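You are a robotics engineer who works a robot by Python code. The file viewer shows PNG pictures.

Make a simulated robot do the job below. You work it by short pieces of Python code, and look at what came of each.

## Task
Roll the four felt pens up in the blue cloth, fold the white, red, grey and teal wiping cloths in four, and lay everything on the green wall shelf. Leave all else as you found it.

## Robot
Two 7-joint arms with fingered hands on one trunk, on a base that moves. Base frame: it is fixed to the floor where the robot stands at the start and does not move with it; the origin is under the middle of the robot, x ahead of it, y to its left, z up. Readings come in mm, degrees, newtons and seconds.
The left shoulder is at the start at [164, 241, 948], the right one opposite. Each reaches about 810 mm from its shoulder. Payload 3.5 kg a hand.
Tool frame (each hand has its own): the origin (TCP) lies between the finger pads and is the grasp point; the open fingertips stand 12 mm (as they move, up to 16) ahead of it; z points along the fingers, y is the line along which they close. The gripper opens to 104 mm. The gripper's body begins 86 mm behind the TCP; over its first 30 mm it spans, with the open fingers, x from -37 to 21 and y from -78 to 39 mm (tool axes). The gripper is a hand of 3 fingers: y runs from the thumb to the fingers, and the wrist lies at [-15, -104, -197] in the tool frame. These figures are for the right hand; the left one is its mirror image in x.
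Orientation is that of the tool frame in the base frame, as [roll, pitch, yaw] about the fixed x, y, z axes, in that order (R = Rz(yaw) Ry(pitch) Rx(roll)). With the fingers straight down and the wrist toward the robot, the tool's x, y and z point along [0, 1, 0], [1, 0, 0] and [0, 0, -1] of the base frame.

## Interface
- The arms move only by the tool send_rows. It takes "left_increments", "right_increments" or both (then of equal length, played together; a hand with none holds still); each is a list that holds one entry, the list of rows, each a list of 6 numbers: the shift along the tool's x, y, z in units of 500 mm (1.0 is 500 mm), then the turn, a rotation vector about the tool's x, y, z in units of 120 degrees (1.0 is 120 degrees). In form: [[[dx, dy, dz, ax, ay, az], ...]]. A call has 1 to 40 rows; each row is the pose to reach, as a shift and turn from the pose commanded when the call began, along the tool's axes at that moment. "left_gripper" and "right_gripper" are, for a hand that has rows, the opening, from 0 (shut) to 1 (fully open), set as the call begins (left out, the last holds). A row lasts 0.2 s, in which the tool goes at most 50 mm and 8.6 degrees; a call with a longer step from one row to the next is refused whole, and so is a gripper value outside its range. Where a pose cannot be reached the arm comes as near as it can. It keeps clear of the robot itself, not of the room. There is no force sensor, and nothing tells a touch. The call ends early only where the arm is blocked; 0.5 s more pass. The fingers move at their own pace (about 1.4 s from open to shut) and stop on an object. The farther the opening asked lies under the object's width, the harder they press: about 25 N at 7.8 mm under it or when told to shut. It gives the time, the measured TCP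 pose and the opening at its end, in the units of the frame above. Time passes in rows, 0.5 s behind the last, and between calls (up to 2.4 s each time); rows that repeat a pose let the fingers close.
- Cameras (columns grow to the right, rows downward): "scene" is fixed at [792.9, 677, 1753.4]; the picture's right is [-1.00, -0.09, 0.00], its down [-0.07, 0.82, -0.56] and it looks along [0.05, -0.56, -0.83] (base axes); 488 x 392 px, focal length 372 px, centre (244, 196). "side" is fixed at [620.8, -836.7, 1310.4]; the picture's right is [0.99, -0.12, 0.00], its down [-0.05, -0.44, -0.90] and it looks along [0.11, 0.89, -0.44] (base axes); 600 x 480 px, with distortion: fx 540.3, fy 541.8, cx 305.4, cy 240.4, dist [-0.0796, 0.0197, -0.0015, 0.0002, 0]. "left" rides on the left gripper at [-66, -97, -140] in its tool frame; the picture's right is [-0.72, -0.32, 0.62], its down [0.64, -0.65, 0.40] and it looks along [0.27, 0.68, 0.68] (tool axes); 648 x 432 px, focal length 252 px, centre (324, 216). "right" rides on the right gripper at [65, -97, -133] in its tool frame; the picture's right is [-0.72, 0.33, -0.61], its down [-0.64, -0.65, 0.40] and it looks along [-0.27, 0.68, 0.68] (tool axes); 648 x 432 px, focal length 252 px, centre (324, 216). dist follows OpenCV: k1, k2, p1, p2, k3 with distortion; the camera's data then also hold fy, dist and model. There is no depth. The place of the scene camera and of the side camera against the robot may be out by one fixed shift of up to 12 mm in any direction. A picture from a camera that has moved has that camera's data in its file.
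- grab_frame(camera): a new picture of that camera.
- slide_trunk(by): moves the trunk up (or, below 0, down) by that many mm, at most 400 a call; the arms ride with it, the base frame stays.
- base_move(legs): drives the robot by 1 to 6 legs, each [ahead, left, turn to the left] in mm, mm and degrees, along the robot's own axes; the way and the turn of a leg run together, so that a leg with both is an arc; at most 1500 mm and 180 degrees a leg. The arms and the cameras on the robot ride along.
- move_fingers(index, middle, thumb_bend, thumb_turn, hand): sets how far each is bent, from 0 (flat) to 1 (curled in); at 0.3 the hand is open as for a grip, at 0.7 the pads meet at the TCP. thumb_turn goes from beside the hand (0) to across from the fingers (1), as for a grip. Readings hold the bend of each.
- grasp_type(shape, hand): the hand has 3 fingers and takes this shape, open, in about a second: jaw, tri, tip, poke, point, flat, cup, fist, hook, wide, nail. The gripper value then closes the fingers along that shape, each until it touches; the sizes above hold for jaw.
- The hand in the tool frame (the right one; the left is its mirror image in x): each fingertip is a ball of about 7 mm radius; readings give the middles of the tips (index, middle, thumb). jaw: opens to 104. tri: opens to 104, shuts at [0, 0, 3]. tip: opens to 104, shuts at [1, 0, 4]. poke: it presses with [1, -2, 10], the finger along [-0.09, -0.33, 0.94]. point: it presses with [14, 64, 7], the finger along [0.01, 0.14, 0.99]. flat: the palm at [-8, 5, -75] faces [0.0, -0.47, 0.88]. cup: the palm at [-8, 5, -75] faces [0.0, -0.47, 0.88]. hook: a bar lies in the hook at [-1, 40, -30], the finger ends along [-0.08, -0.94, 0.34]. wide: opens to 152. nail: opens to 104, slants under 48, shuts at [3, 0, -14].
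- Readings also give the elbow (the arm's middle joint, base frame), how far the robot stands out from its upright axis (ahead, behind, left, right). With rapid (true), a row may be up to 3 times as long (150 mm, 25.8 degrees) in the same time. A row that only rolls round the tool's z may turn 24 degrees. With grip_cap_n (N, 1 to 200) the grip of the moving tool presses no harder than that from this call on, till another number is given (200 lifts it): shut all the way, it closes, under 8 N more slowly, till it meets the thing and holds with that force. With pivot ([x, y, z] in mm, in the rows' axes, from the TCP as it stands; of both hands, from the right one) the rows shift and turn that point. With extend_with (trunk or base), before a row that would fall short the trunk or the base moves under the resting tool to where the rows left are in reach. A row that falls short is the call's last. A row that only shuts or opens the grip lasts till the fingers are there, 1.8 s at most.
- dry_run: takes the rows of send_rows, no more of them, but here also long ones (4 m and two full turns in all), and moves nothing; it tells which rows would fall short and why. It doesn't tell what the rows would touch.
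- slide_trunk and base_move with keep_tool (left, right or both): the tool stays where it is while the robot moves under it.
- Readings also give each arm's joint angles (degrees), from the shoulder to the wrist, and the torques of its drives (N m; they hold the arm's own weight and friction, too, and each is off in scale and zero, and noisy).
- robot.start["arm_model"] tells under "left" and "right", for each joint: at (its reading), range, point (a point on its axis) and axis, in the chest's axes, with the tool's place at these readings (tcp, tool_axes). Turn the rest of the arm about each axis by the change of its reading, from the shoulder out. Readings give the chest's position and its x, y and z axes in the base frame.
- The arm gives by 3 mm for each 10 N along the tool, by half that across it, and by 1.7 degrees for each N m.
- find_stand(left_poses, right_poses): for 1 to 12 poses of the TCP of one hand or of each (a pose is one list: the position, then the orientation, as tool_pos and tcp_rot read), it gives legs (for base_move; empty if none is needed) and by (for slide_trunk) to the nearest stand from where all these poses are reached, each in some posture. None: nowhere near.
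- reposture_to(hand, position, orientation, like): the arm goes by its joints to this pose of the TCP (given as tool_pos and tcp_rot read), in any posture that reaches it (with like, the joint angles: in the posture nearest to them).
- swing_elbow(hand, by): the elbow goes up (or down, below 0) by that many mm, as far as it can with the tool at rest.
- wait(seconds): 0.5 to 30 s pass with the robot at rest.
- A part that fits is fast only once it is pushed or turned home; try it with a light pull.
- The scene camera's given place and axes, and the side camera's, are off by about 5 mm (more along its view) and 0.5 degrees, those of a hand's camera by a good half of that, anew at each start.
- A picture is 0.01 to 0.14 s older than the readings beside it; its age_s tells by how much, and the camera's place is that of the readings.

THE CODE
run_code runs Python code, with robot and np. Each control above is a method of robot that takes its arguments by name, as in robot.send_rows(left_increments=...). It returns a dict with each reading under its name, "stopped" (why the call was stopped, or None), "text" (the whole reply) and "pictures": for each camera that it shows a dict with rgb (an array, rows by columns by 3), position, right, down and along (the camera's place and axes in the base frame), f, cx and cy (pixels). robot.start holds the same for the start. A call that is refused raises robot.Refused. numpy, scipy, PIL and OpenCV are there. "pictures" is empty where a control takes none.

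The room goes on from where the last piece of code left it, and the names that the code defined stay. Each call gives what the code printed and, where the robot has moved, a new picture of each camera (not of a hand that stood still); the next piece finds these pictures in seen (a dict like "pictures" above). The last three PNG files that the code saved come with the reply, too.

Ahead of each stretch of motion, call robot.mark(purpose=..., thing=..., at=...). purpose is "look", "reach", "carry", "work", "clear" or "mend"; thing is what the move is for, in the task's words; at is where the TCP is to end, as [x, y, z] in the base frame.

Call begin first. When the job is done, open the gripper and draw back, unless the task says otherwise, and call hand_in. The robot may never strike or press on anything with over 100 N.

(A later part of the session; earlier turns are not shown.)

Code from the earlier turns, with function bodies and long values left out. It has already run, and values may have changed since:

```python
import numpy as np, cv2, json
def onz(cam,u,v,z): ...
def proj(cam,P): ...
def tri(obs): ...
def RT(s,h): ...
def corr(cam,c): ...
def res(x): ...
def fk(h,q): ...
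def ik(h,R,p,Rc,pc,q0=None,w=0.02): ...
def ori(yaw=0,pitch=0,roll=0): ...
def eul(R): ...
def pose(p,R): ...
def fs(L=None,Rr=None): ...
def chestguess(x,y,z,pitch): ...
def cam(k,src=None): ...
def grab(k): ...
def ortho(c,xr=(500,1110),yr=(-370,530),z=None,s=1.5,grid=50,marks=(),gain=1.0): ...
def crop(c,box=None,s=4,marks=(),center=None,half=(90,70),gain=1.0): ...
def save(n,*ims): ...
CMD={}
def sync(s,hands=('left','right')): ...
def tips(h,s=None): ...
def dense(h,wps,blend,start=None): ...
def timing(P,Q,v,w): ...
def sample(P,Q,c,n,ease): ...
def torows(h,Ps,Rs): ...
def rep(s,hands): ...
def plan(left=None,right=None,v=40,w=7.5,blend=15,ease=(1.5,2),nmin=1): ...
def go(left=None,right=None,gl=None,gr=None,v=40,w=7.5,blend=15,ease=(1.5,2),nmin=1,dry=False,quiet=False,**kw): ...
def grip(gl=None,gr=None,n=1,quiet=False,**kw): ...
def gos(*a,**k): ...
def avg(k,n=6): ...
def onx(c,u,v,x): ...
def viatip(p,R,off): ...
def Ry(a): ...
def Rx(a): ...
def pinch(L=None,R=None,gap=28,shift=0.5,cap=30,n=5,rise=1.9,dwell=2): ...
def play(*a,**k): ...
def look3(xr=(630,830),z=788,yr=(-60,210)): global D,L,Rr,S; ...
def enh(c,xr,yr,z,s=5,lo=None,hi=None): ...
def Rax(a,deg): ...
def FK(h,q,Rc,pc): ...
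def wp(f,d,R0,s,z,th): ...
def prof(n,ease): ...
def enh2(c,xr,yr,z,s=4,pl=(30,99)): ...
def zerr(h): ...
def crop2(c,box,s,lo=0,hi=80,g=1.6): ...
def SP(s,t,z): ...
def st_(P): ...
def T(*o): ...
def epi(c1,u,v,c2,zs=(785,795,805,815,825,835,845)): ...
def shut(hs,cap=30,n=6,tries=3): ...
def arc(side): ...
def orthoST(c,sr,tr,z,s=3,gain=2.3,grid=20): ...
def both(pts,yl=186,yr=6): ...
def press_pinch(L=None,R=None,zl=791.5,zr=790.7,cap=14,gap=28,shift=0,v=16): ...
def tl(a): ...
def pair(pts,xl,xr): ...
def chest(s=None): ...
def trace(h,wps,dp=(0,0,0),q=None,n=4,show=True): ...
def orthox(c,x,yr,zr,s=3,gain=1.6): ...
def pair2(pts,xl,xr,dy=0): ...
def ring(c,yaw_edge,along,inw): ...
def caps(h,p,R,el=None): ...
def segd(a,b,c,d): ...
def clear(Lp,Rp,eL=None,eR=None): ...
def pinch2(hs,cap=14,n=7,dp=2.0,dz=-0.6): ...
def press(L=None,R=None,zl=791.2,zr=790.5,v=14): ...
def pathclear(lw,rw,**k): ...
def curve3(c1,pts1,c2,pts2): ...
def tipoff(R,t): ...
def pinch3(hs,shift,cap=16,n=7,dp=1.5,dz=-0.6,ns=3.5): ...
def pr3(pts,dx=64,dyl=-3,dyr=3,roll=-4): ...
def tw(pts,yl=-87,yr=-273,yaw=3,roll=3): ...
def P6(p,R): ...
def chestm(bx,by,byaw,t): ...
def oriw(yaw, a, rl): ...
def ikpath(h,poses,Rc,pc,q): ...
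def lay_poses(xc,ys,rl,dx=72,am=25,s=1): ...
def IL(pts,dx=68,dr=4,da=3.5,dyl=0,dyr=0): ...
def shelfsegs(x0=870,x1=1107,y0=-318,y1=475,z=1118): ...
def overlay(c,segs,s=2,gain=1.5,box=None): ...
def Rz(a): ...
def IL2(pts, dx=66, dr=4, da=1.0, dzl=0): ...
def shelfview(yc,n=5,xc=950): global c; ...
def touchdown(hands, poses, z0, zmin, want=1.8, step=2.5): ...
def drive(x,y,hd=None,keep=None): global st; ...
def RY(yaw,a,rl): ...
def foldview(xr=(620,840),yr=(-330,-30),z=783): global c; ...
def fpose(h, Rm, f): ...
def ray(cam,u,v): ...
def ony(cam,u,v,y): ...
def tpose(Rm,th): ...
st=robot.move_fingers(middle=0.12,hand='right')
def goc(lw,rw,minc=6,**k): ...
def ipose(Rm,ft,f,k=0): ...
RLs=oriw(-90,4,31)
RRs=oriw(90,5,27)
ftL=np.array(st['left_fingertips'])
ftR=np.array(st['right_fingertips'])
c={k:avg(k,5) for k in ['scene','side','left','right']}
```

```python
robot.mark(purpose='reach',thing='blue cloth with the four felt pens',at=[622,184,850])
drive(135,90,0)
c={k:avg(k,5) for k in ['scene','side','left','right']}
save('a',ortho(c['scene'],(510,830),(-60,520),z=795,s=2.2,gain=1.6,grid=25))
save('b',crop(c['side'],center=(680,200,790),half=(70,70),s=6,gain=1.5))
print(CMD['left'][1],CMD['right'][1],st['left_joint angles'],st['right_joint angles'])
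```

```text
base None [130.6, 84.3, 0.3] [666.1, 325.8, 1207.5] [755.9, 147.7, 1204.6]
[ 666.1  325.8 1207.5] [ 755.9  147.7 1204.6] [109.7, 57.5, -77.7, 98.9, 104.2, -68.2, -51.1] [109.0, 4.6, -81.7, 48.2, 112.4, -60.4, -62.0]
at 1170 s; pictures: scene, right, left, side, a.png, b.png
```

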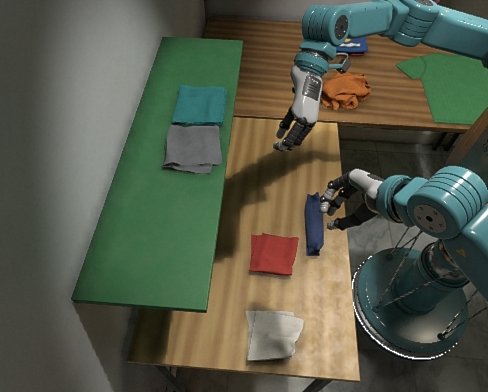

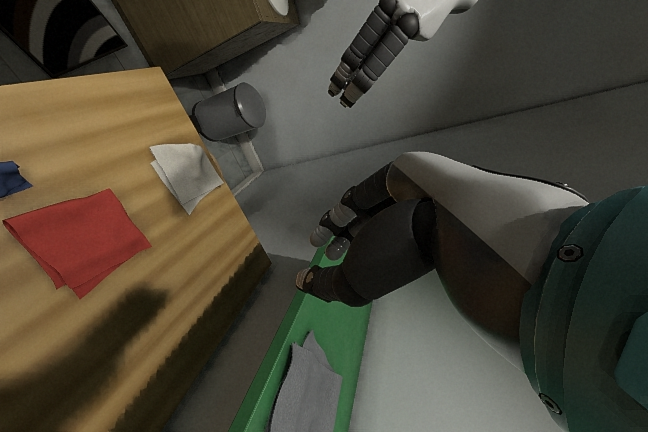

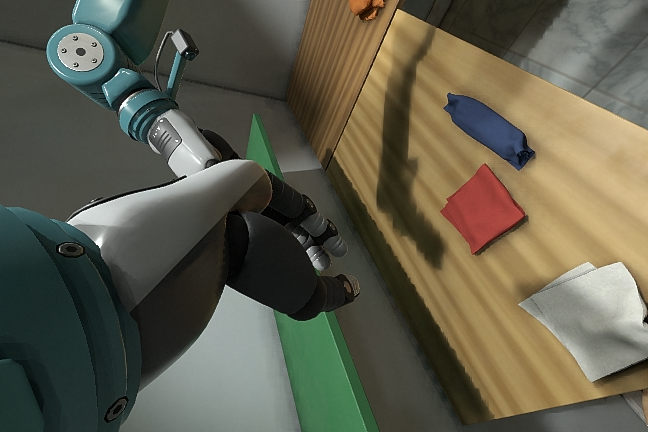

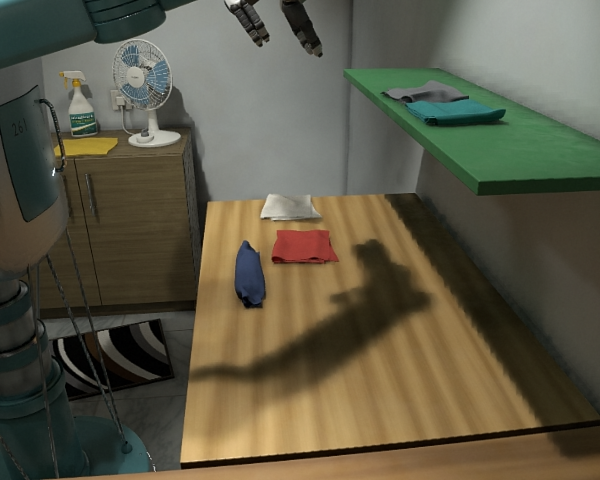

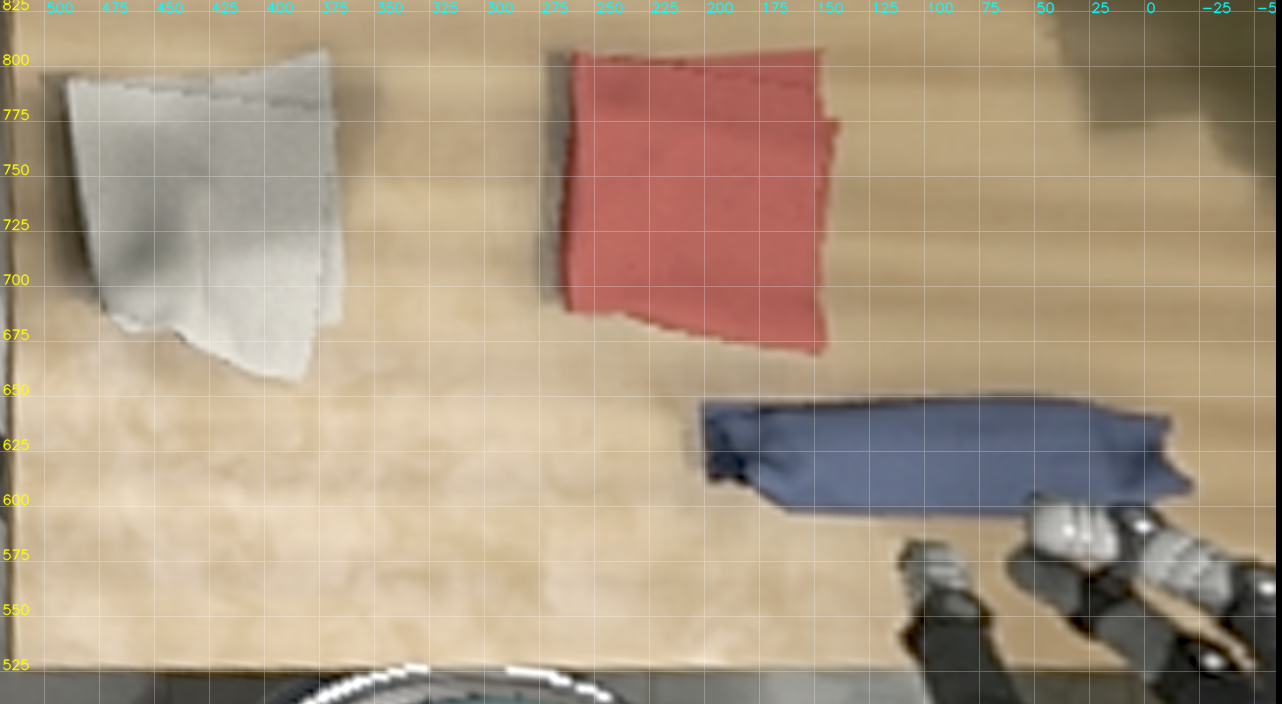

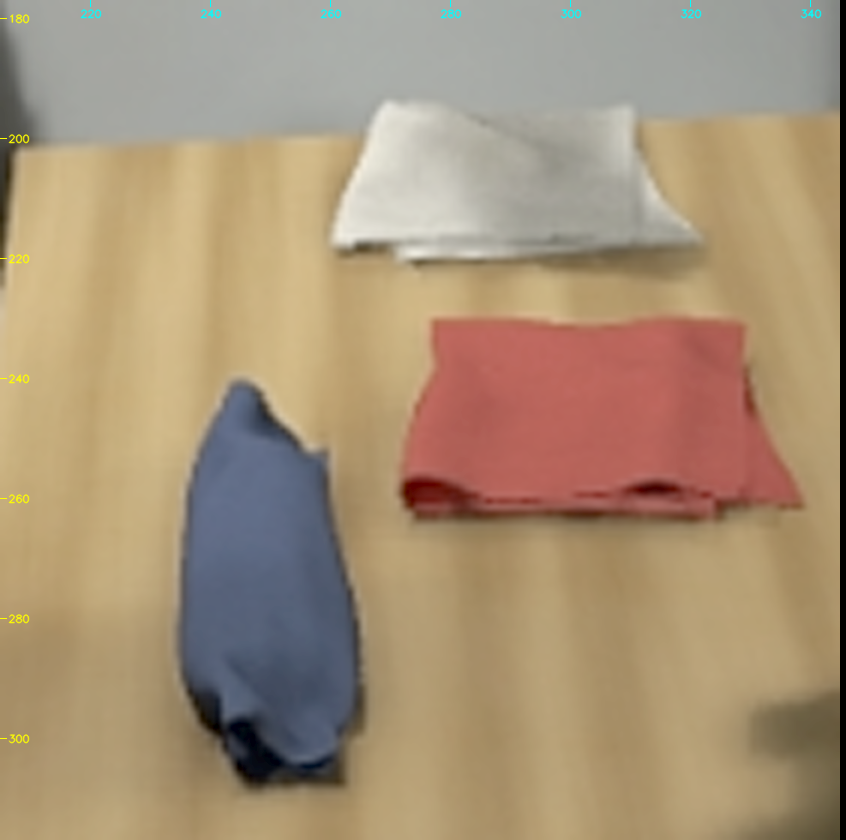

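```python
RLr=ori(8,0.7,0);RRr=ori(5,0.7,0)
lw=[((690,270,1060),ori(-40,5,8)),((645,200,915),ori(0,2,0)),((626,184,850),RLr)]
rw=[((730,40,1060),ori(45,5,-8)),((645,-5,915),ori(10,2,0)),((622,-1,850),RRr)]
goc(lw,rw,gl=40,gr=40,v=38,w=7,blend=50)
c={k:avg(k,5) for k in ['scene','side','left','right']}
save('a',ortho(c['left'],(570,690),(-50,230),z=792,s=3.2,gain=2.0,grid=25),ortho(c['right'],(570,690),(-50,230),z=792,s=3.2,gain=2.0,grid=25))
save('c',crop(c['left'],box=(280,60,648,400),s=2.6,gain=2.1),crop(c['right'],box=(20,40,380,400),s=2.6,gain=2.1))
```

```text
clear (5, 'cam', 'cam', 15)
Traceback (most recent call last):
  File "code471", line 4, in <module>
    goc(lw,rw,gl=40,gr=40,v=38,w=7,blend=50)
    ~~~^^^^^^^^^^^^^^^^^^^^^^^^^^^^^^^^^^^^^
  File "code437", line 4, in goc
    if cl[0]<minc: raise RuntimeError('hands too near')
                   ^^^^^^^^^^^^^^^^^^^^^^^^^^^^^^^^^^^^
RuntimeError: hands too near
at 1170 s; pictures: none, as the robot has not moved
```

```python
RLr=ori(2,0.7,0);RRr=ori(5,0.7,0)
lw=[((690,270,1060),ori(-40,5,8)),((645,200,915),ori(-3,2,0)),((626,184,850),RLr)]
rw=[((730,40,1060),ori(45,5,-8)),((645,-5,915),ori(10,2,0)),((622,-1,850),RRr)]
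goc(lw,rw,gl=40,gr=40,v=38,w=7,blend=50)
c={k:avg(k,5) for k in ['scene','side','left','right']}
save('a',ortho(c['left'],(570,690),(-50,230),z=792,s=3.2,gain=2.0,grid=25),ortho(c['right'],(570,690),(-50,230),z=792,s=3.2,gain=2.0,grid=25))
save('c',crop(c['left'],box=(280,60,648,400),s=2.6,gain=2.1),crop(c['right'],box=(20,40,380,400),s=2.6,gain=2.1))
```

```text
clear (12, 'cam', 'cam', 15)
left p [625.5 183.9 850.5] err [-0.5 -0.1  0.5] rot err 0.2 w 40.3 q [71, 30, -96, 104, 26, -74, 89] tipz [846.8 847.2 847.2]
right p [621.8  -0.7 850.2] err [-0.2  0.3  0.2] rot err 0.2 w 36.7 q [84, 28, -112, 105, 30, -65, 96] tipz [846.4 846.7 847.5]
at 1174 s; pictures: scene, right, left, side, a.png, c.png
```

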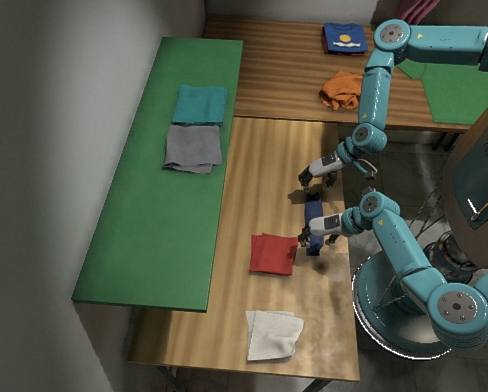

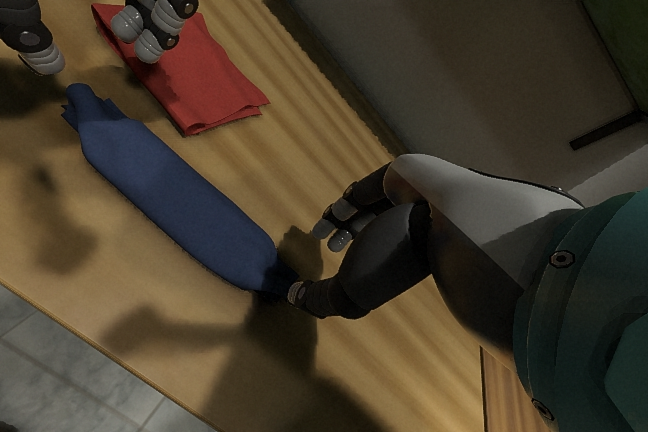

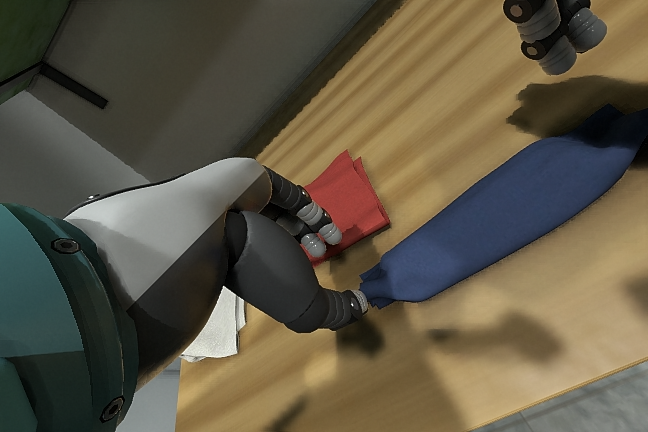

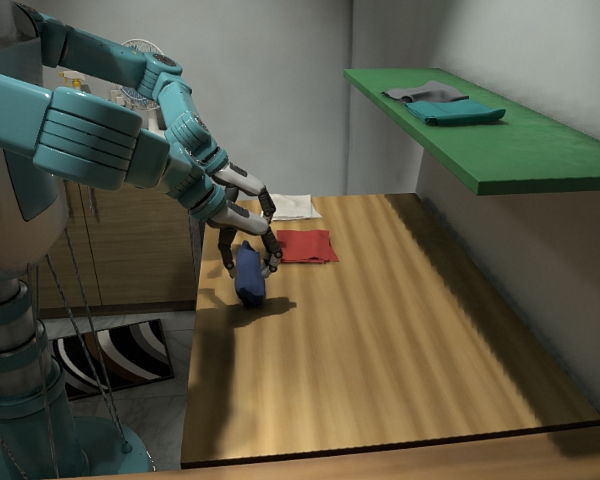

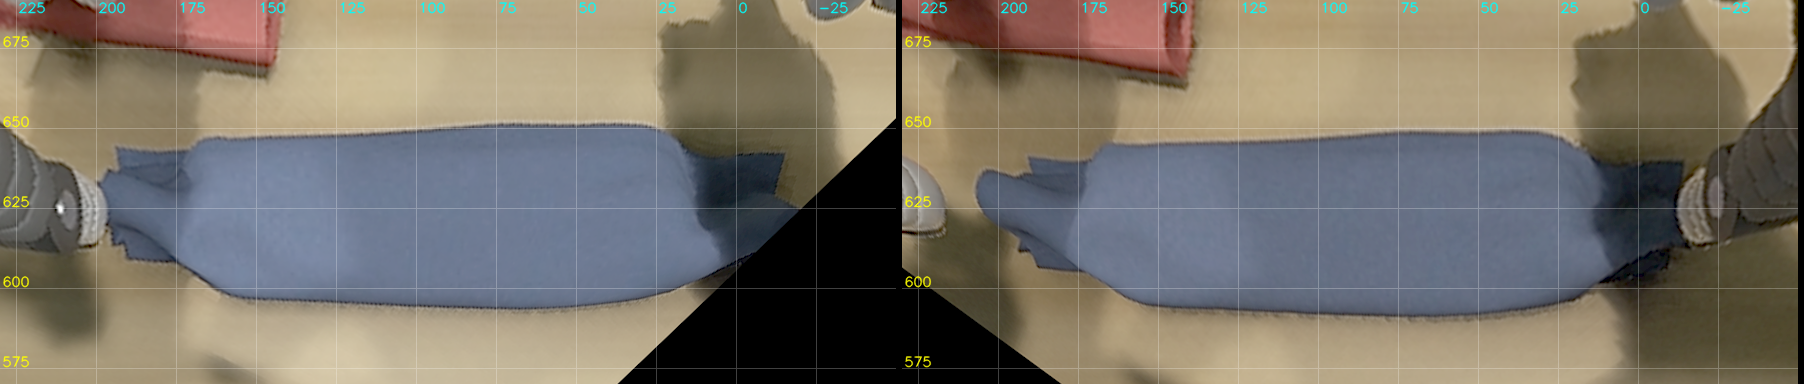

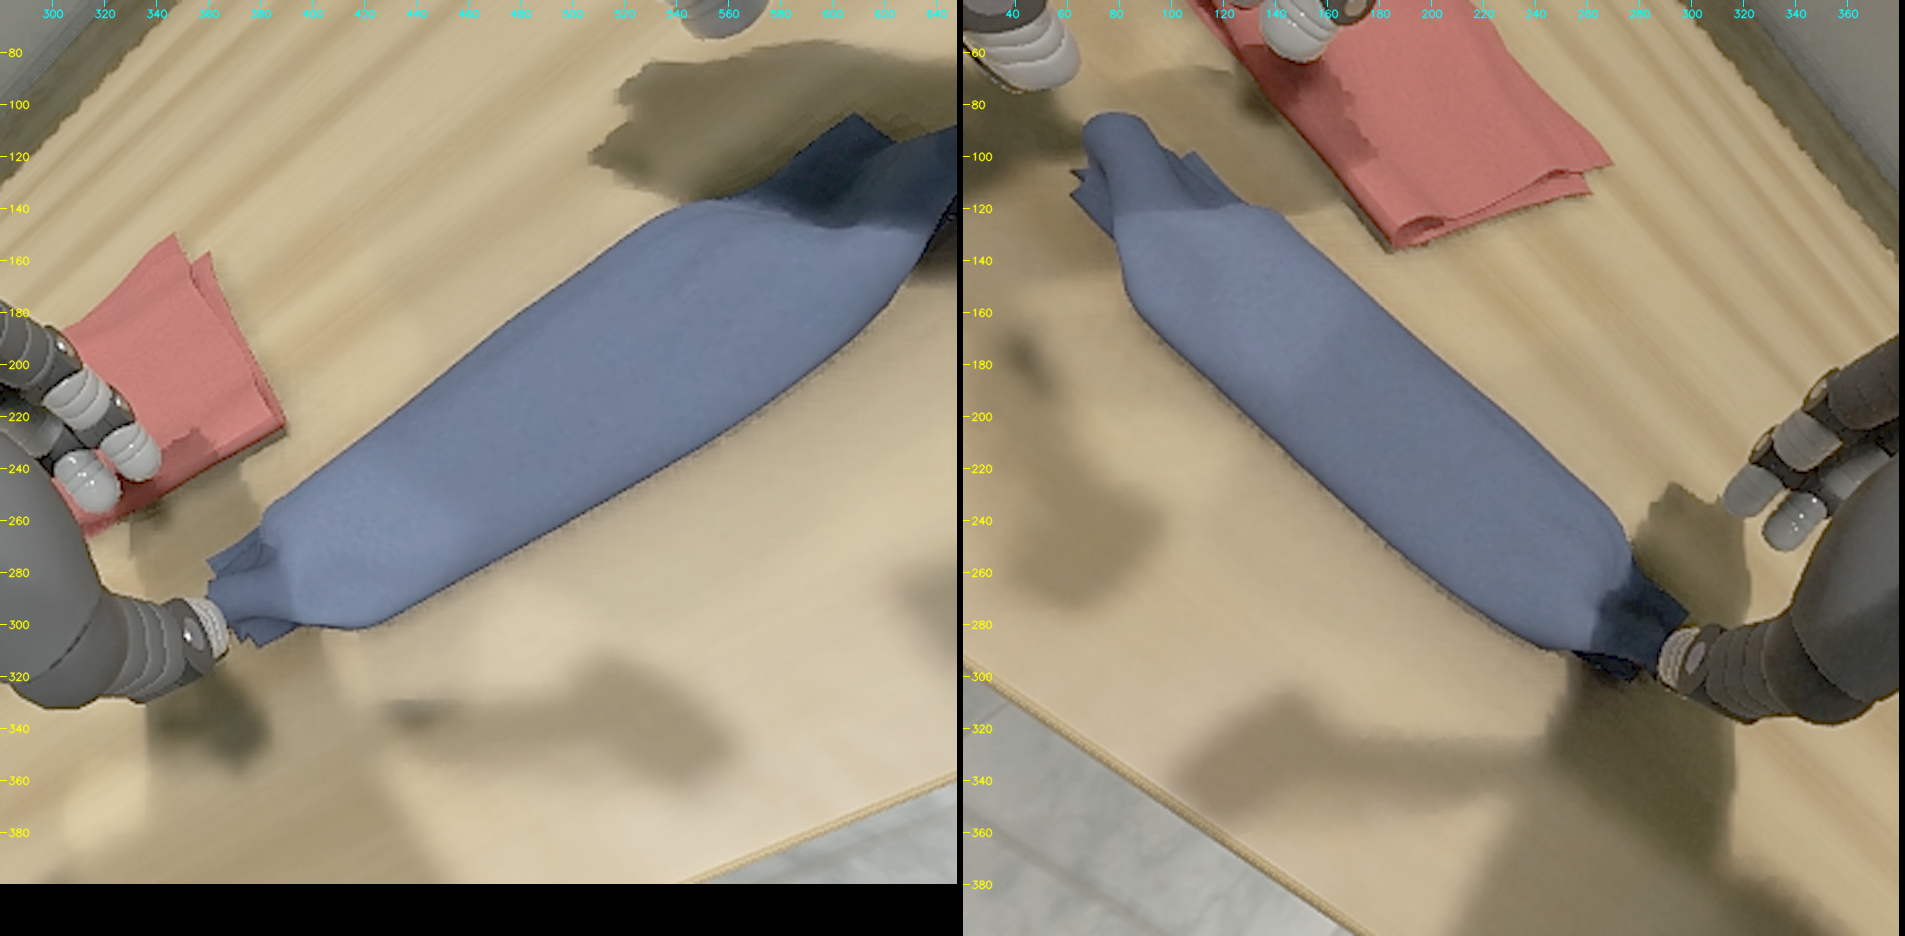

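```python
RLr=ori(6,0.7,0);RRr=ori(4,0.7,0)
lw=[((625.5,183,820),RLr),((625.5,183,800),RLr)];rw=[((623,-1,820),RRr),((623,-1,800),RRr)]
goc(lw,rw,gl=34,gr=34,v=10,ease=(1.5,3),minc=3)
go([((625.5,183,790.6),RLr)],[((623,-1,790.2),RRr)],v=4,ease=(1,2))
print([round(zerr(h),1) for h in ('left','right')],tips('left'),tips('right'))
c={k:avg(k,4) for k in ['side','left','right']}
save('c',crop(c['left'],box=(270,190,450,340),s=5,gain=2.4),crop(c['right'],box=(220,190,400,340),s=5,gain=2.4))
save('d',crop(c['right'],box=(0,0,180,150),s=5,gain=2.4),crop(c['left'],box=(468,0,648,150),s=5,gain=2.4))
```

```text
clear (3, 'cam', 'cam', 6)
left p [625.  182.8 800. ] err [-0.5 -0.2 -0. ] rot err 0.3 w 34.7 q [66, 26, -97, 97, 20, -73, 93] tipz [796.2 795.9 796.6]
right p [623.1  -1.1 800.2] err [ 0.1 -0.1  0.2] rot err 0.2 w 34.7 q [79, 25, -114, 98, 24, -62, 99] tipz [796.1 796.5 797.3]
left p [625.1 182.6 792.6] err [-0.4 -0.4  2. ] rot err 0.3 w 35.3 q [66, 26, -98, 95, 20, -71, 94] tipz [788.8 788.5 789.5]
right p [623.3  -0.7 791.9] err [0.3 0.3 1.7] rot err 0.2 w 35.0 q [78, 25, -114, 96, 24, -61, 99] tipz [787.8 788.2 789. ]
[np.float64(2.0), np.float64(1.7)] [[649.9 178.3 788.8]
 [648.3 196.  788.5]
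 [600.7 181.2 789.5]] [[645.9   7.2 787.8]
 [648.1 -10.  788.2]
 [598.7  -2.6 789. ]]
at 1177 s; pictures: scene, right, left, side, c.png, d.png
```

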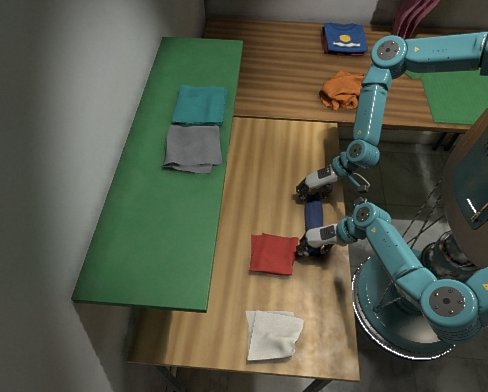

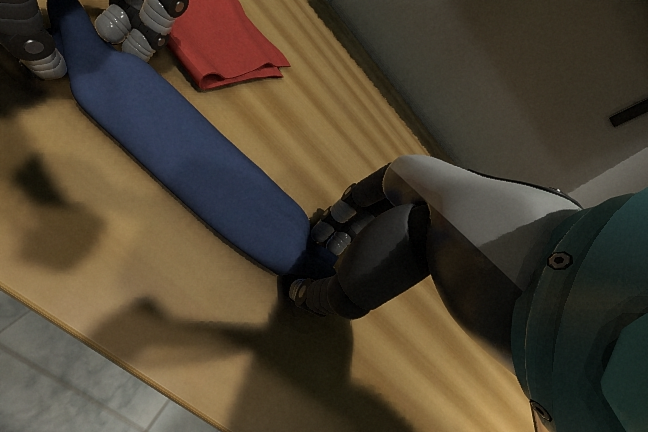

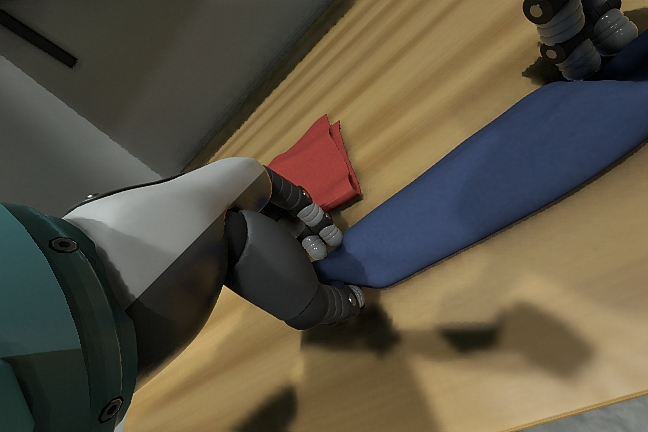

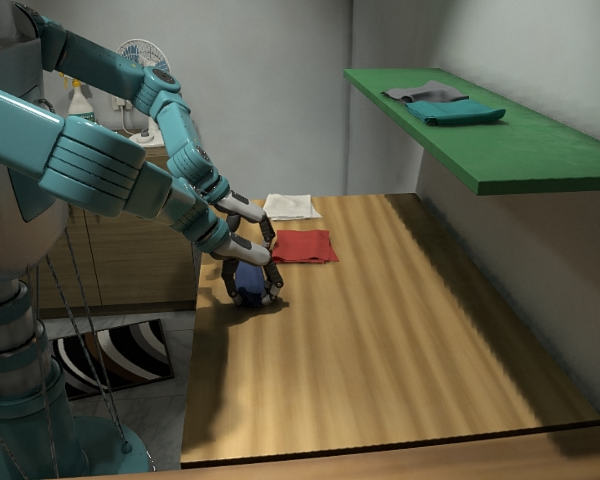

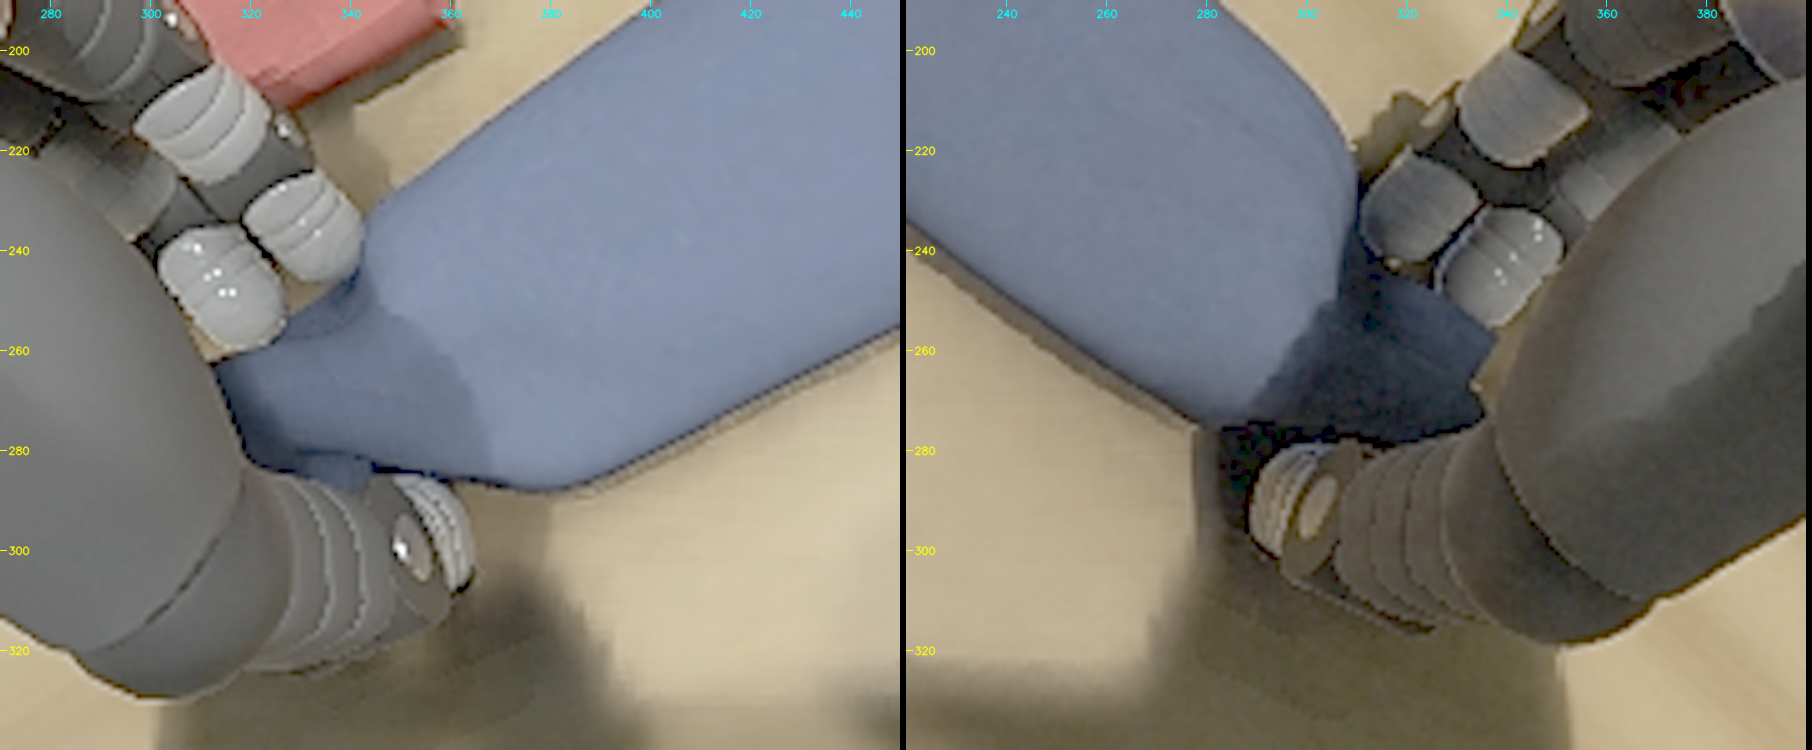

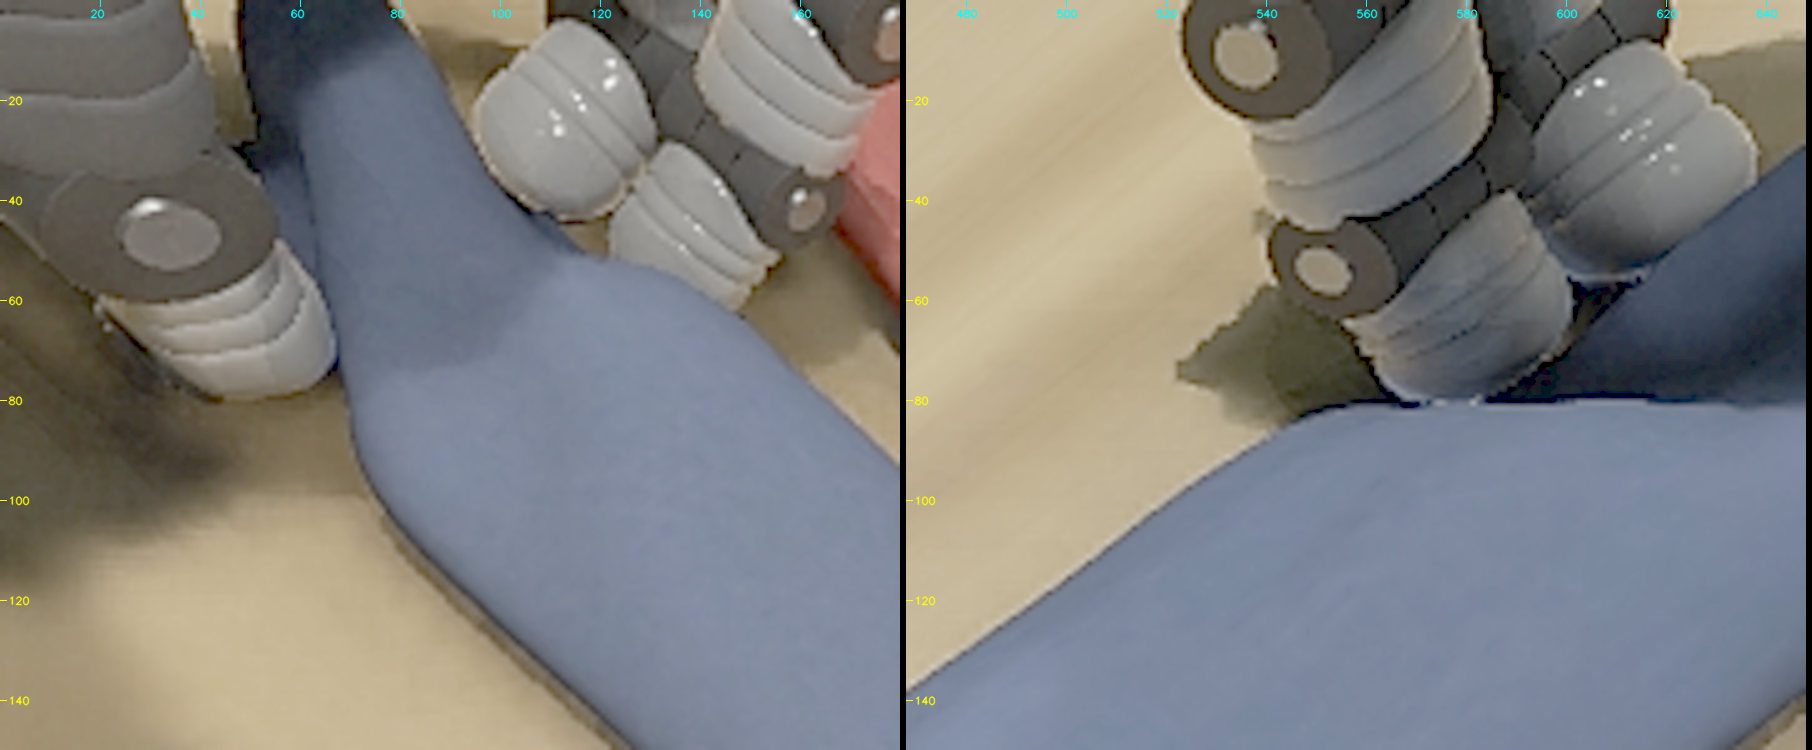

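```python
robot.mark(purpose='carry',thing='blue cloth with the four felt pens',at=[625,180,826])
hs=['left','right']
pinch2(hs,cap=22,dp=0.8,dz=0)
RLr2=ori(3,0.7,0)
gos([((625.5,180,826),RLr2)],[((623,2,826),RRr)],v=7)
print([st[h+'_fingertips'] for h in hs])
c={k:avg(k,4) for k in ['side','left','right']}
save('c',crop(c['left'],box=(270,60,648,340),s=2.4,gain=2.4),crop(c['right'],box=(20,20,400,340),s=2.4,gain=2.4))
save('b',crop(c['side'],center=(625,60,810),half=(45,50),s=9,gain=1.7))
```

```text
[('left', 0.0, np.float64(3.4), [[-5.7, 3.3, 3.5], [10.7, 2.8, 3.6], [0.2, -14.4, 4.4]]), ('right', 0.0, np.float64(2.5), [[7.3, 3.3, 3.9], [-11.1, 3.7, 3.6], [-0.4, -11.5, 4.1]])]
left p [624.9 180.1 826.4] err [-0.6  0.1  0.4] rot err 0.2 w 0.0 q [68, 28, -96, 101, 23, -73, 90] tipz [822.4 822.2 822.2]
right p [623.5   1.6 826.5] err [ 0.5 -0.4  0.5] rot err 0.2 w 0.0 q [82, 26, -113, 102, 27, -64, 98] tipz [822.  822.  822.2]
[[[-5.2, 2.2, 4.0], [9.8, -0.1, 4.2], [1.6, -11.6, 4.0]], [[5.7, 3.2, 4.5], [-10.2, 2.7, 4.6], [-0.6, -10.9, 4.1]]]
at 1181 s; pictures: scene, right, left, side, c.png, b.png
```

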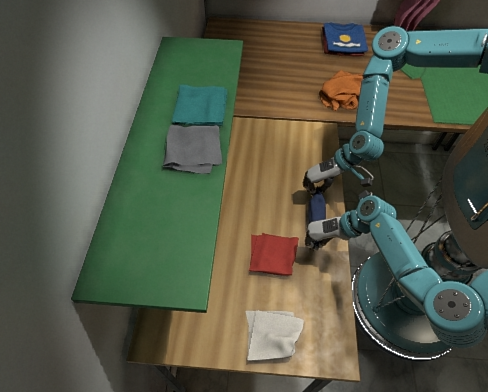

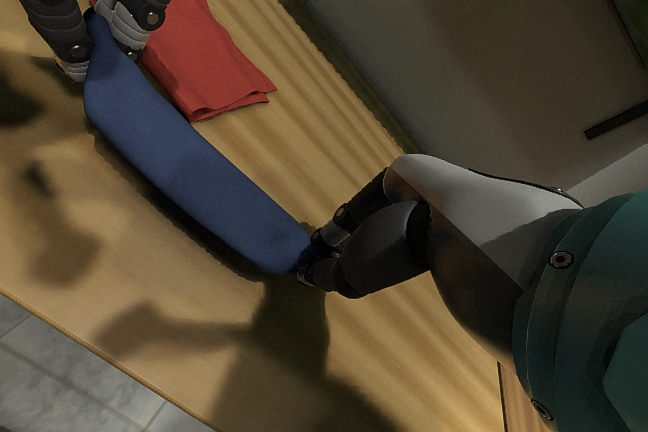

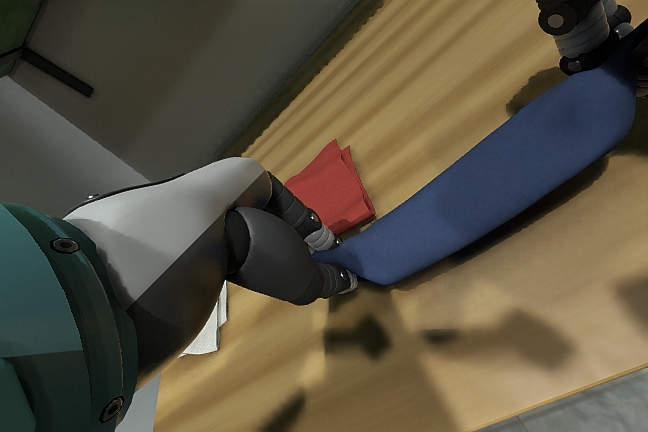

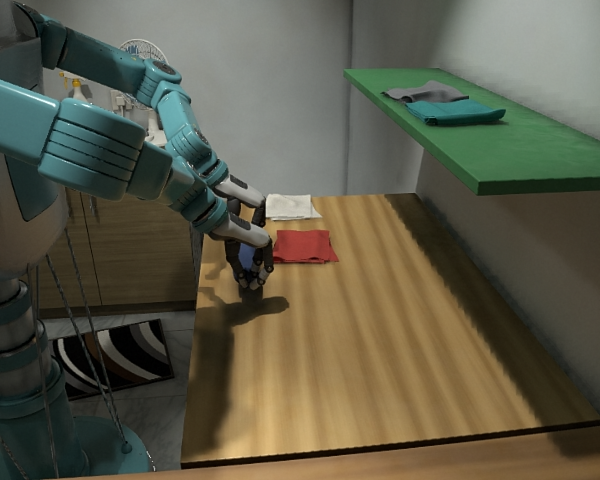

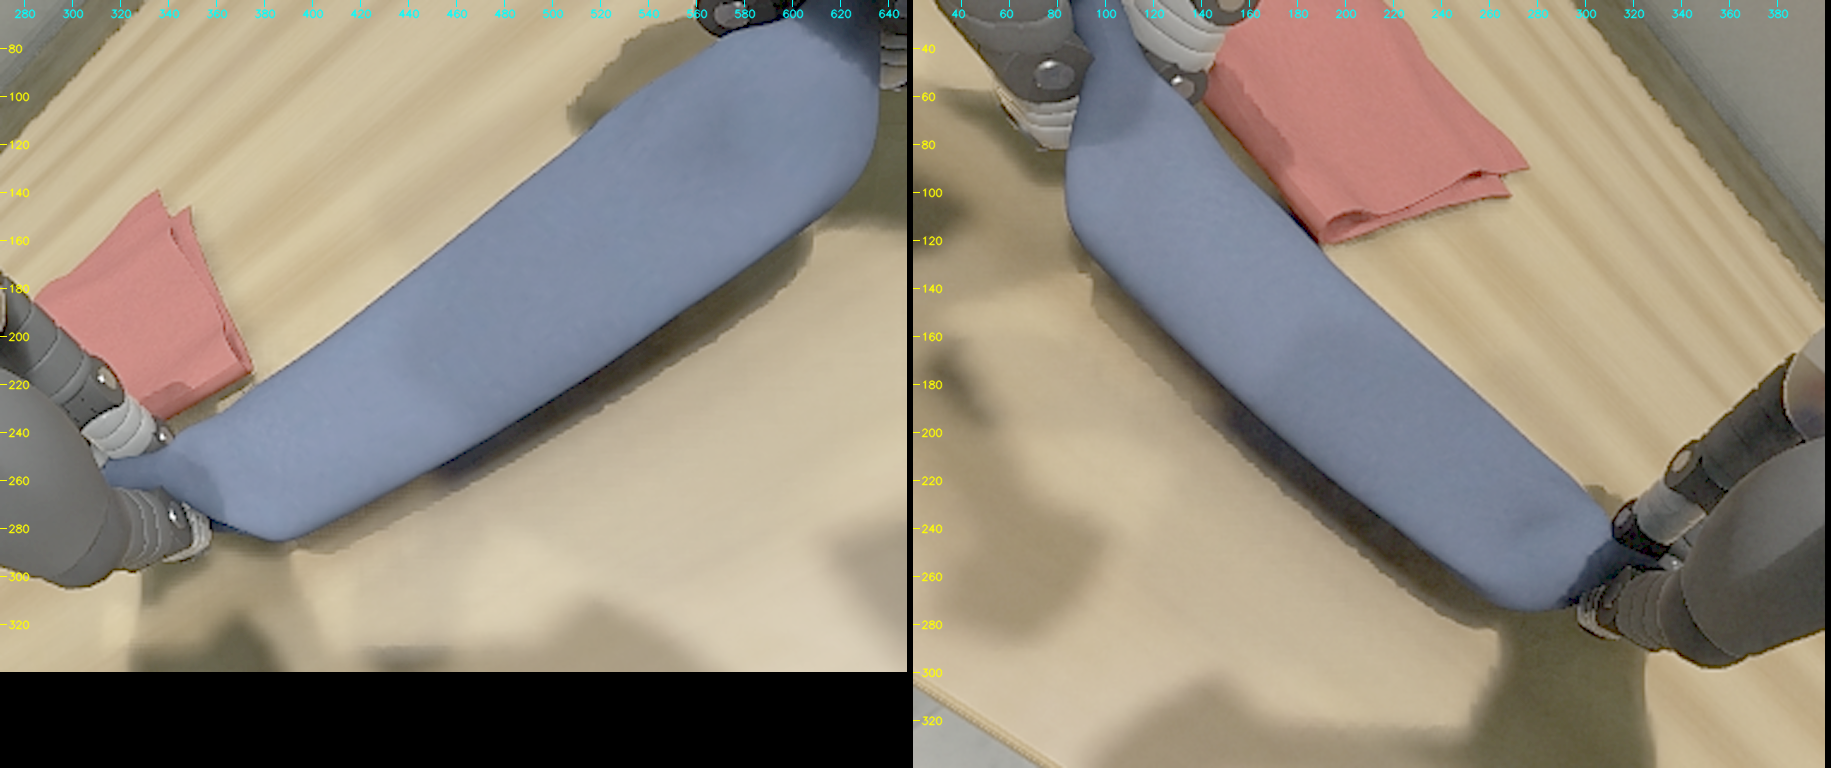

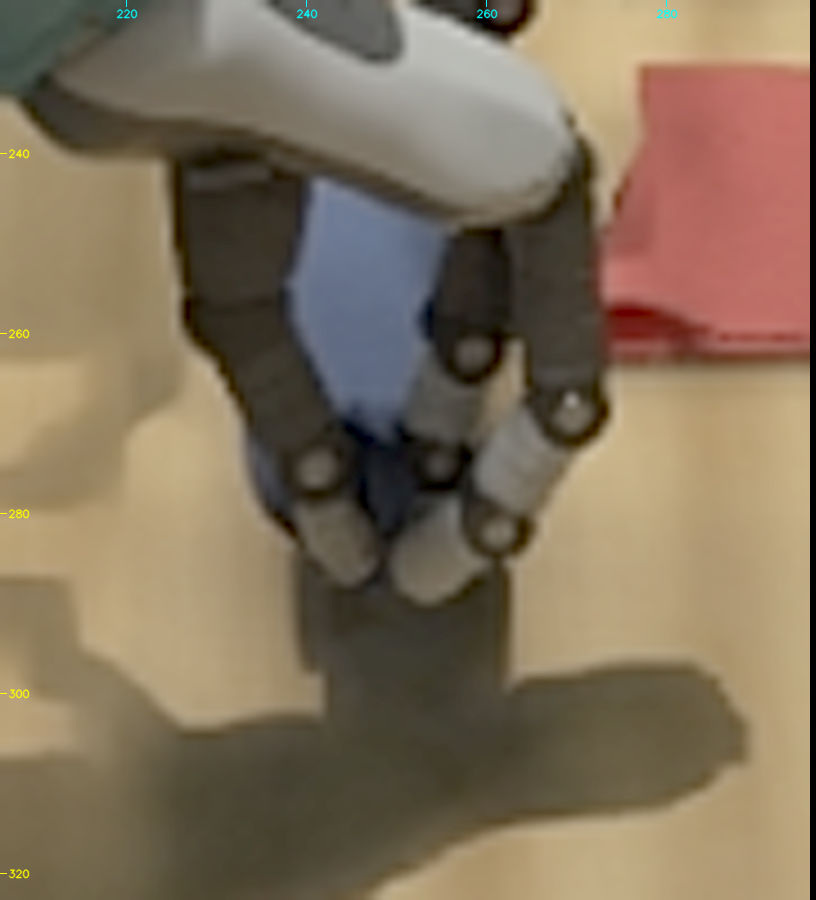

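```python
robot.mark(purpose='carry',thing='blue cloth with the four felt pens',at=[965,-114,1140])
def RW(pts,sp=178,yl=2,yr=4):
    return [((x+1.2,y+sp/2,z),ori(yl,a,0)) for x,y,z,a in pts],[((x-1.2,y-sp/2,z),ori(yr,a,0)) for x,y,z,a in pts]
print(robot.start['arm_model']['left']['range'])
lw,rw=RW([(660,75,900,4),(720,30,1060,12),(770,-19,1215,20)])
print(pathclear(lw,rw,v=20), go(lw,rw,v=20,dry=True))
```

```text
[[-66.0, 170.0], [-23.0, 147.0], [-147.0, 147.0], [2.0, 144.0], [-164.0, 164.0], [-115.0, 115.0], [-172.0, 172.0]]
dry 24 ok
(2, 'cam', 'cam', 0) True
at 1181 s; pictures: scene, side
```

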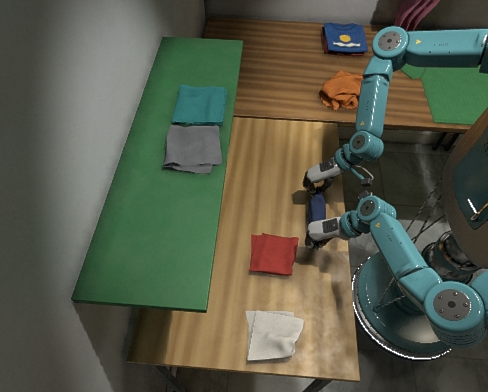

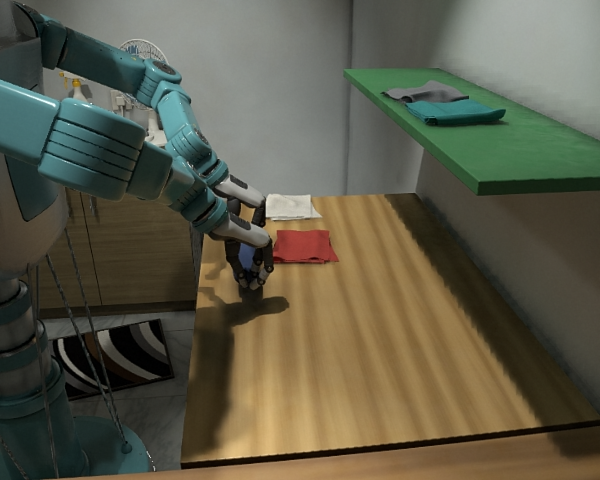

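```python
lw,rw=RW([(660,75,900,4),(720,30,1060,12),(770,-19,1215,20)],yl=-2,yr=5)
goc(lw,rw,v=20,w=3,blend=60,ease=(3,4),minc=0)
c={k:avg(k,3) for k in ['left','right']}
save('c',crop(c['left'],box=(270,20,648,340),s=2.4,gain=2.4),crop(c['right'],box=(20,20,400,340),s=2.4,gain=2.4))
print([st[h+'_fingertips'] for h in hs])
```

```text
clear (2, 'cam', 'cam', 0)
left p [ 770.2   69.7 1215.8] err [-1.  -0.3  0.8] rot err 0.3 w 0.0 q [107, 6, -79, 74, 45, -80, 65] tipz [1212.8 1211.9 1207.9]
right p [ 768.5 -107.7 1215.3] err [-0.3  0.3  0.3] rot err 0.2 w 0.0 q [120, 43, -98, 94, 63, -59, 57] tipz [1212.2 1211.9 1207.7]
[[[-5.2, 2.2, 4.0], [9.8, -0.1, 4.2], [-0.6, -11.5, 4.2]], [[5.7, 3.2, 4.5], [-10.2, 2.7, 4.6], [-0.6, -10.9, 4.1]]]
at 1187 s; pictures: scene, right, left, side, c.png
```

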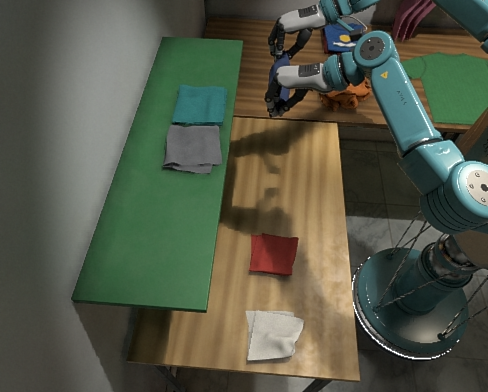

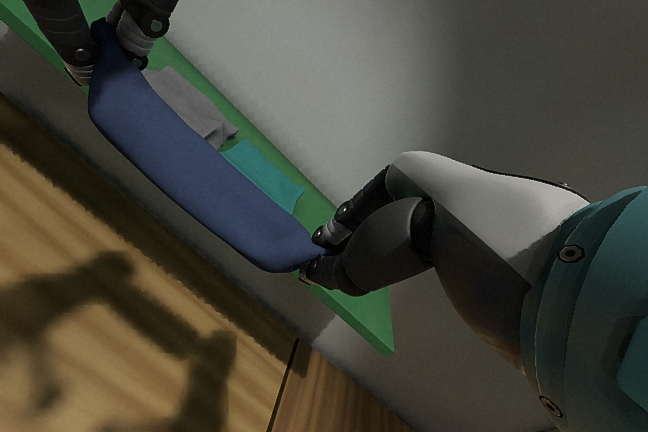

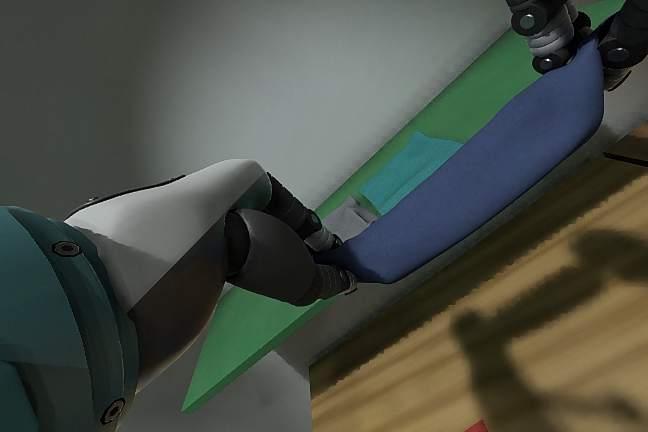

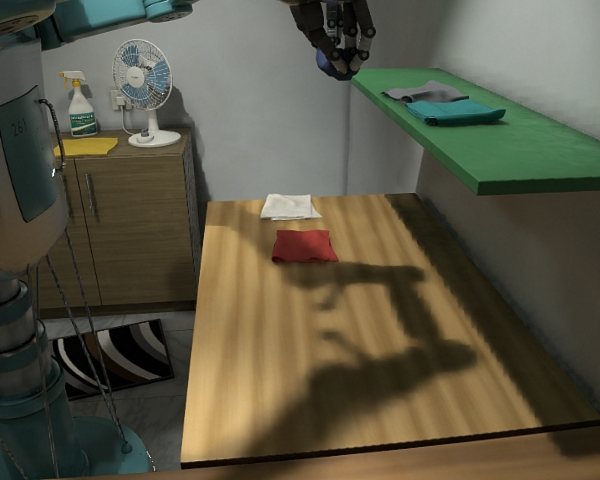

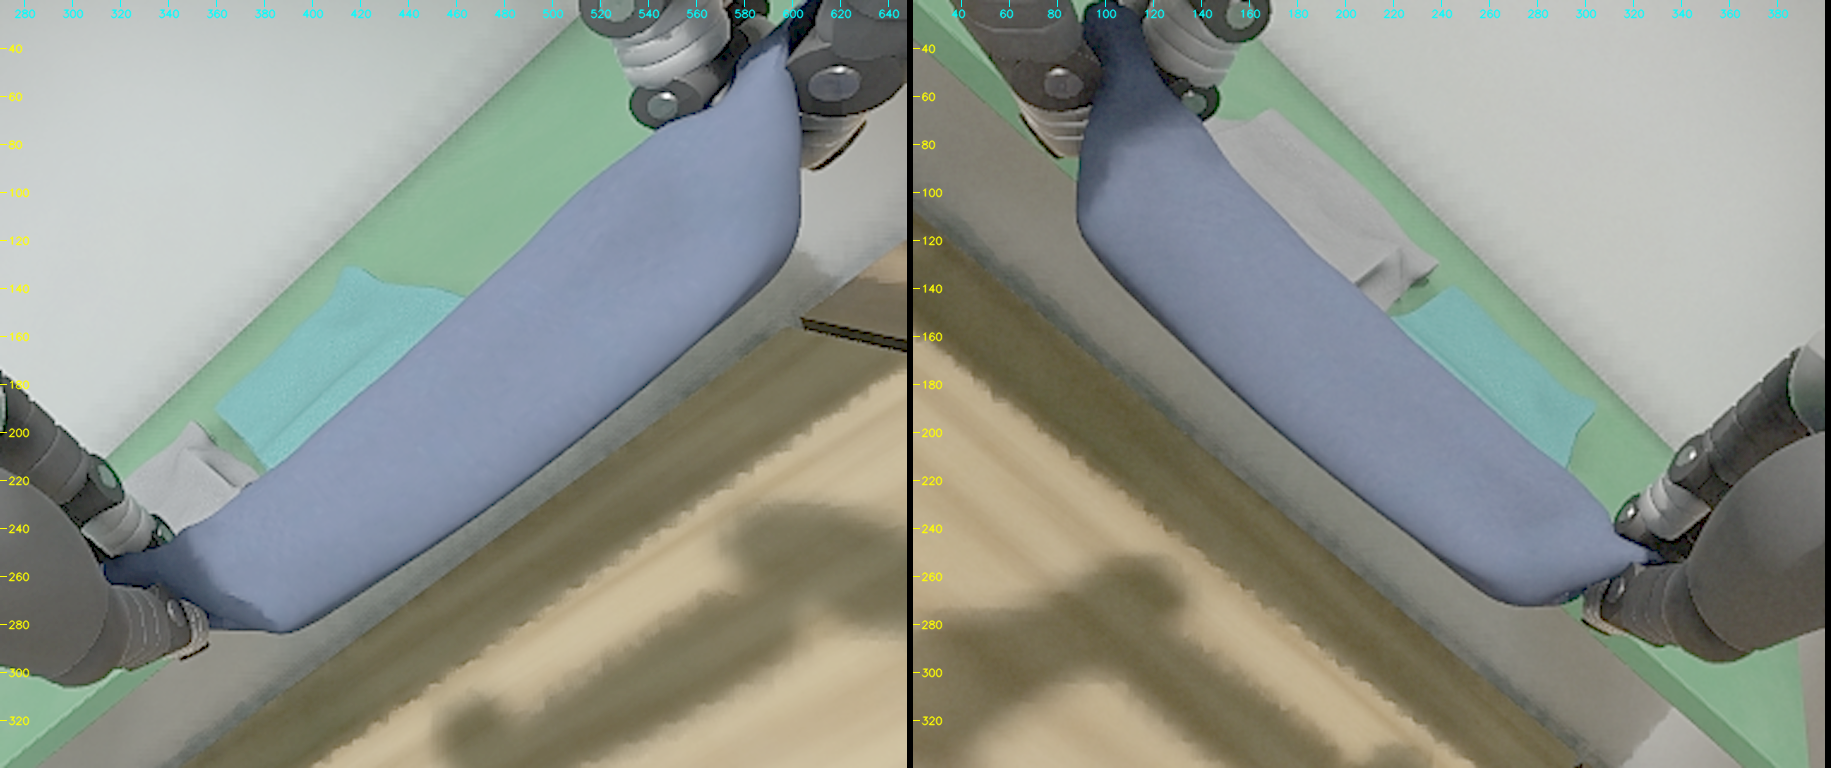

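```python
for k in ['left','right']:
    print(k, CMD[k][1].round(1))
print([k for k in st.keys()])
a=robot.grab_frame(camera='side'); b=robot.grab_frame(camera='scene')
from PIL import Image
Image.fromarray(a['pictures']['side']['rgb']).resize((1200,960)).save('s1.png')
Image.fromarray(b['pictures']['scene']['rgb']).resize((976,784)).save('s2.png')
```

```text
left [ 771.2   70.  1215. ]
right [ 768.8 -108.  1215. ]
['stopped', 'text', 'time', 'left_tool_pos', 'left_tcp_rot', 'left_gripper_width', 'left_shape', 'left_bend', 'left_fingertips', 'left_joint angles', 'left_joint torques', 'left_elbow', 'right_tool_pos', 'right_tcp_rot', 'right_gripper_width', 'right_shape', 'right_bend', 'right_fingertips', 'right_joint angles', 'right_joint torques', 'right_elbow', "left joints allow a turn about the tool's z of", "right joints allow a turn about the tool's z of", 'trunk travel left (down, up)', 'robot x, y, heading', 'stands out', 'chest position', 'chest axes', 'pictures']
at 1187 s; pictures: s1.png, s2.png
```

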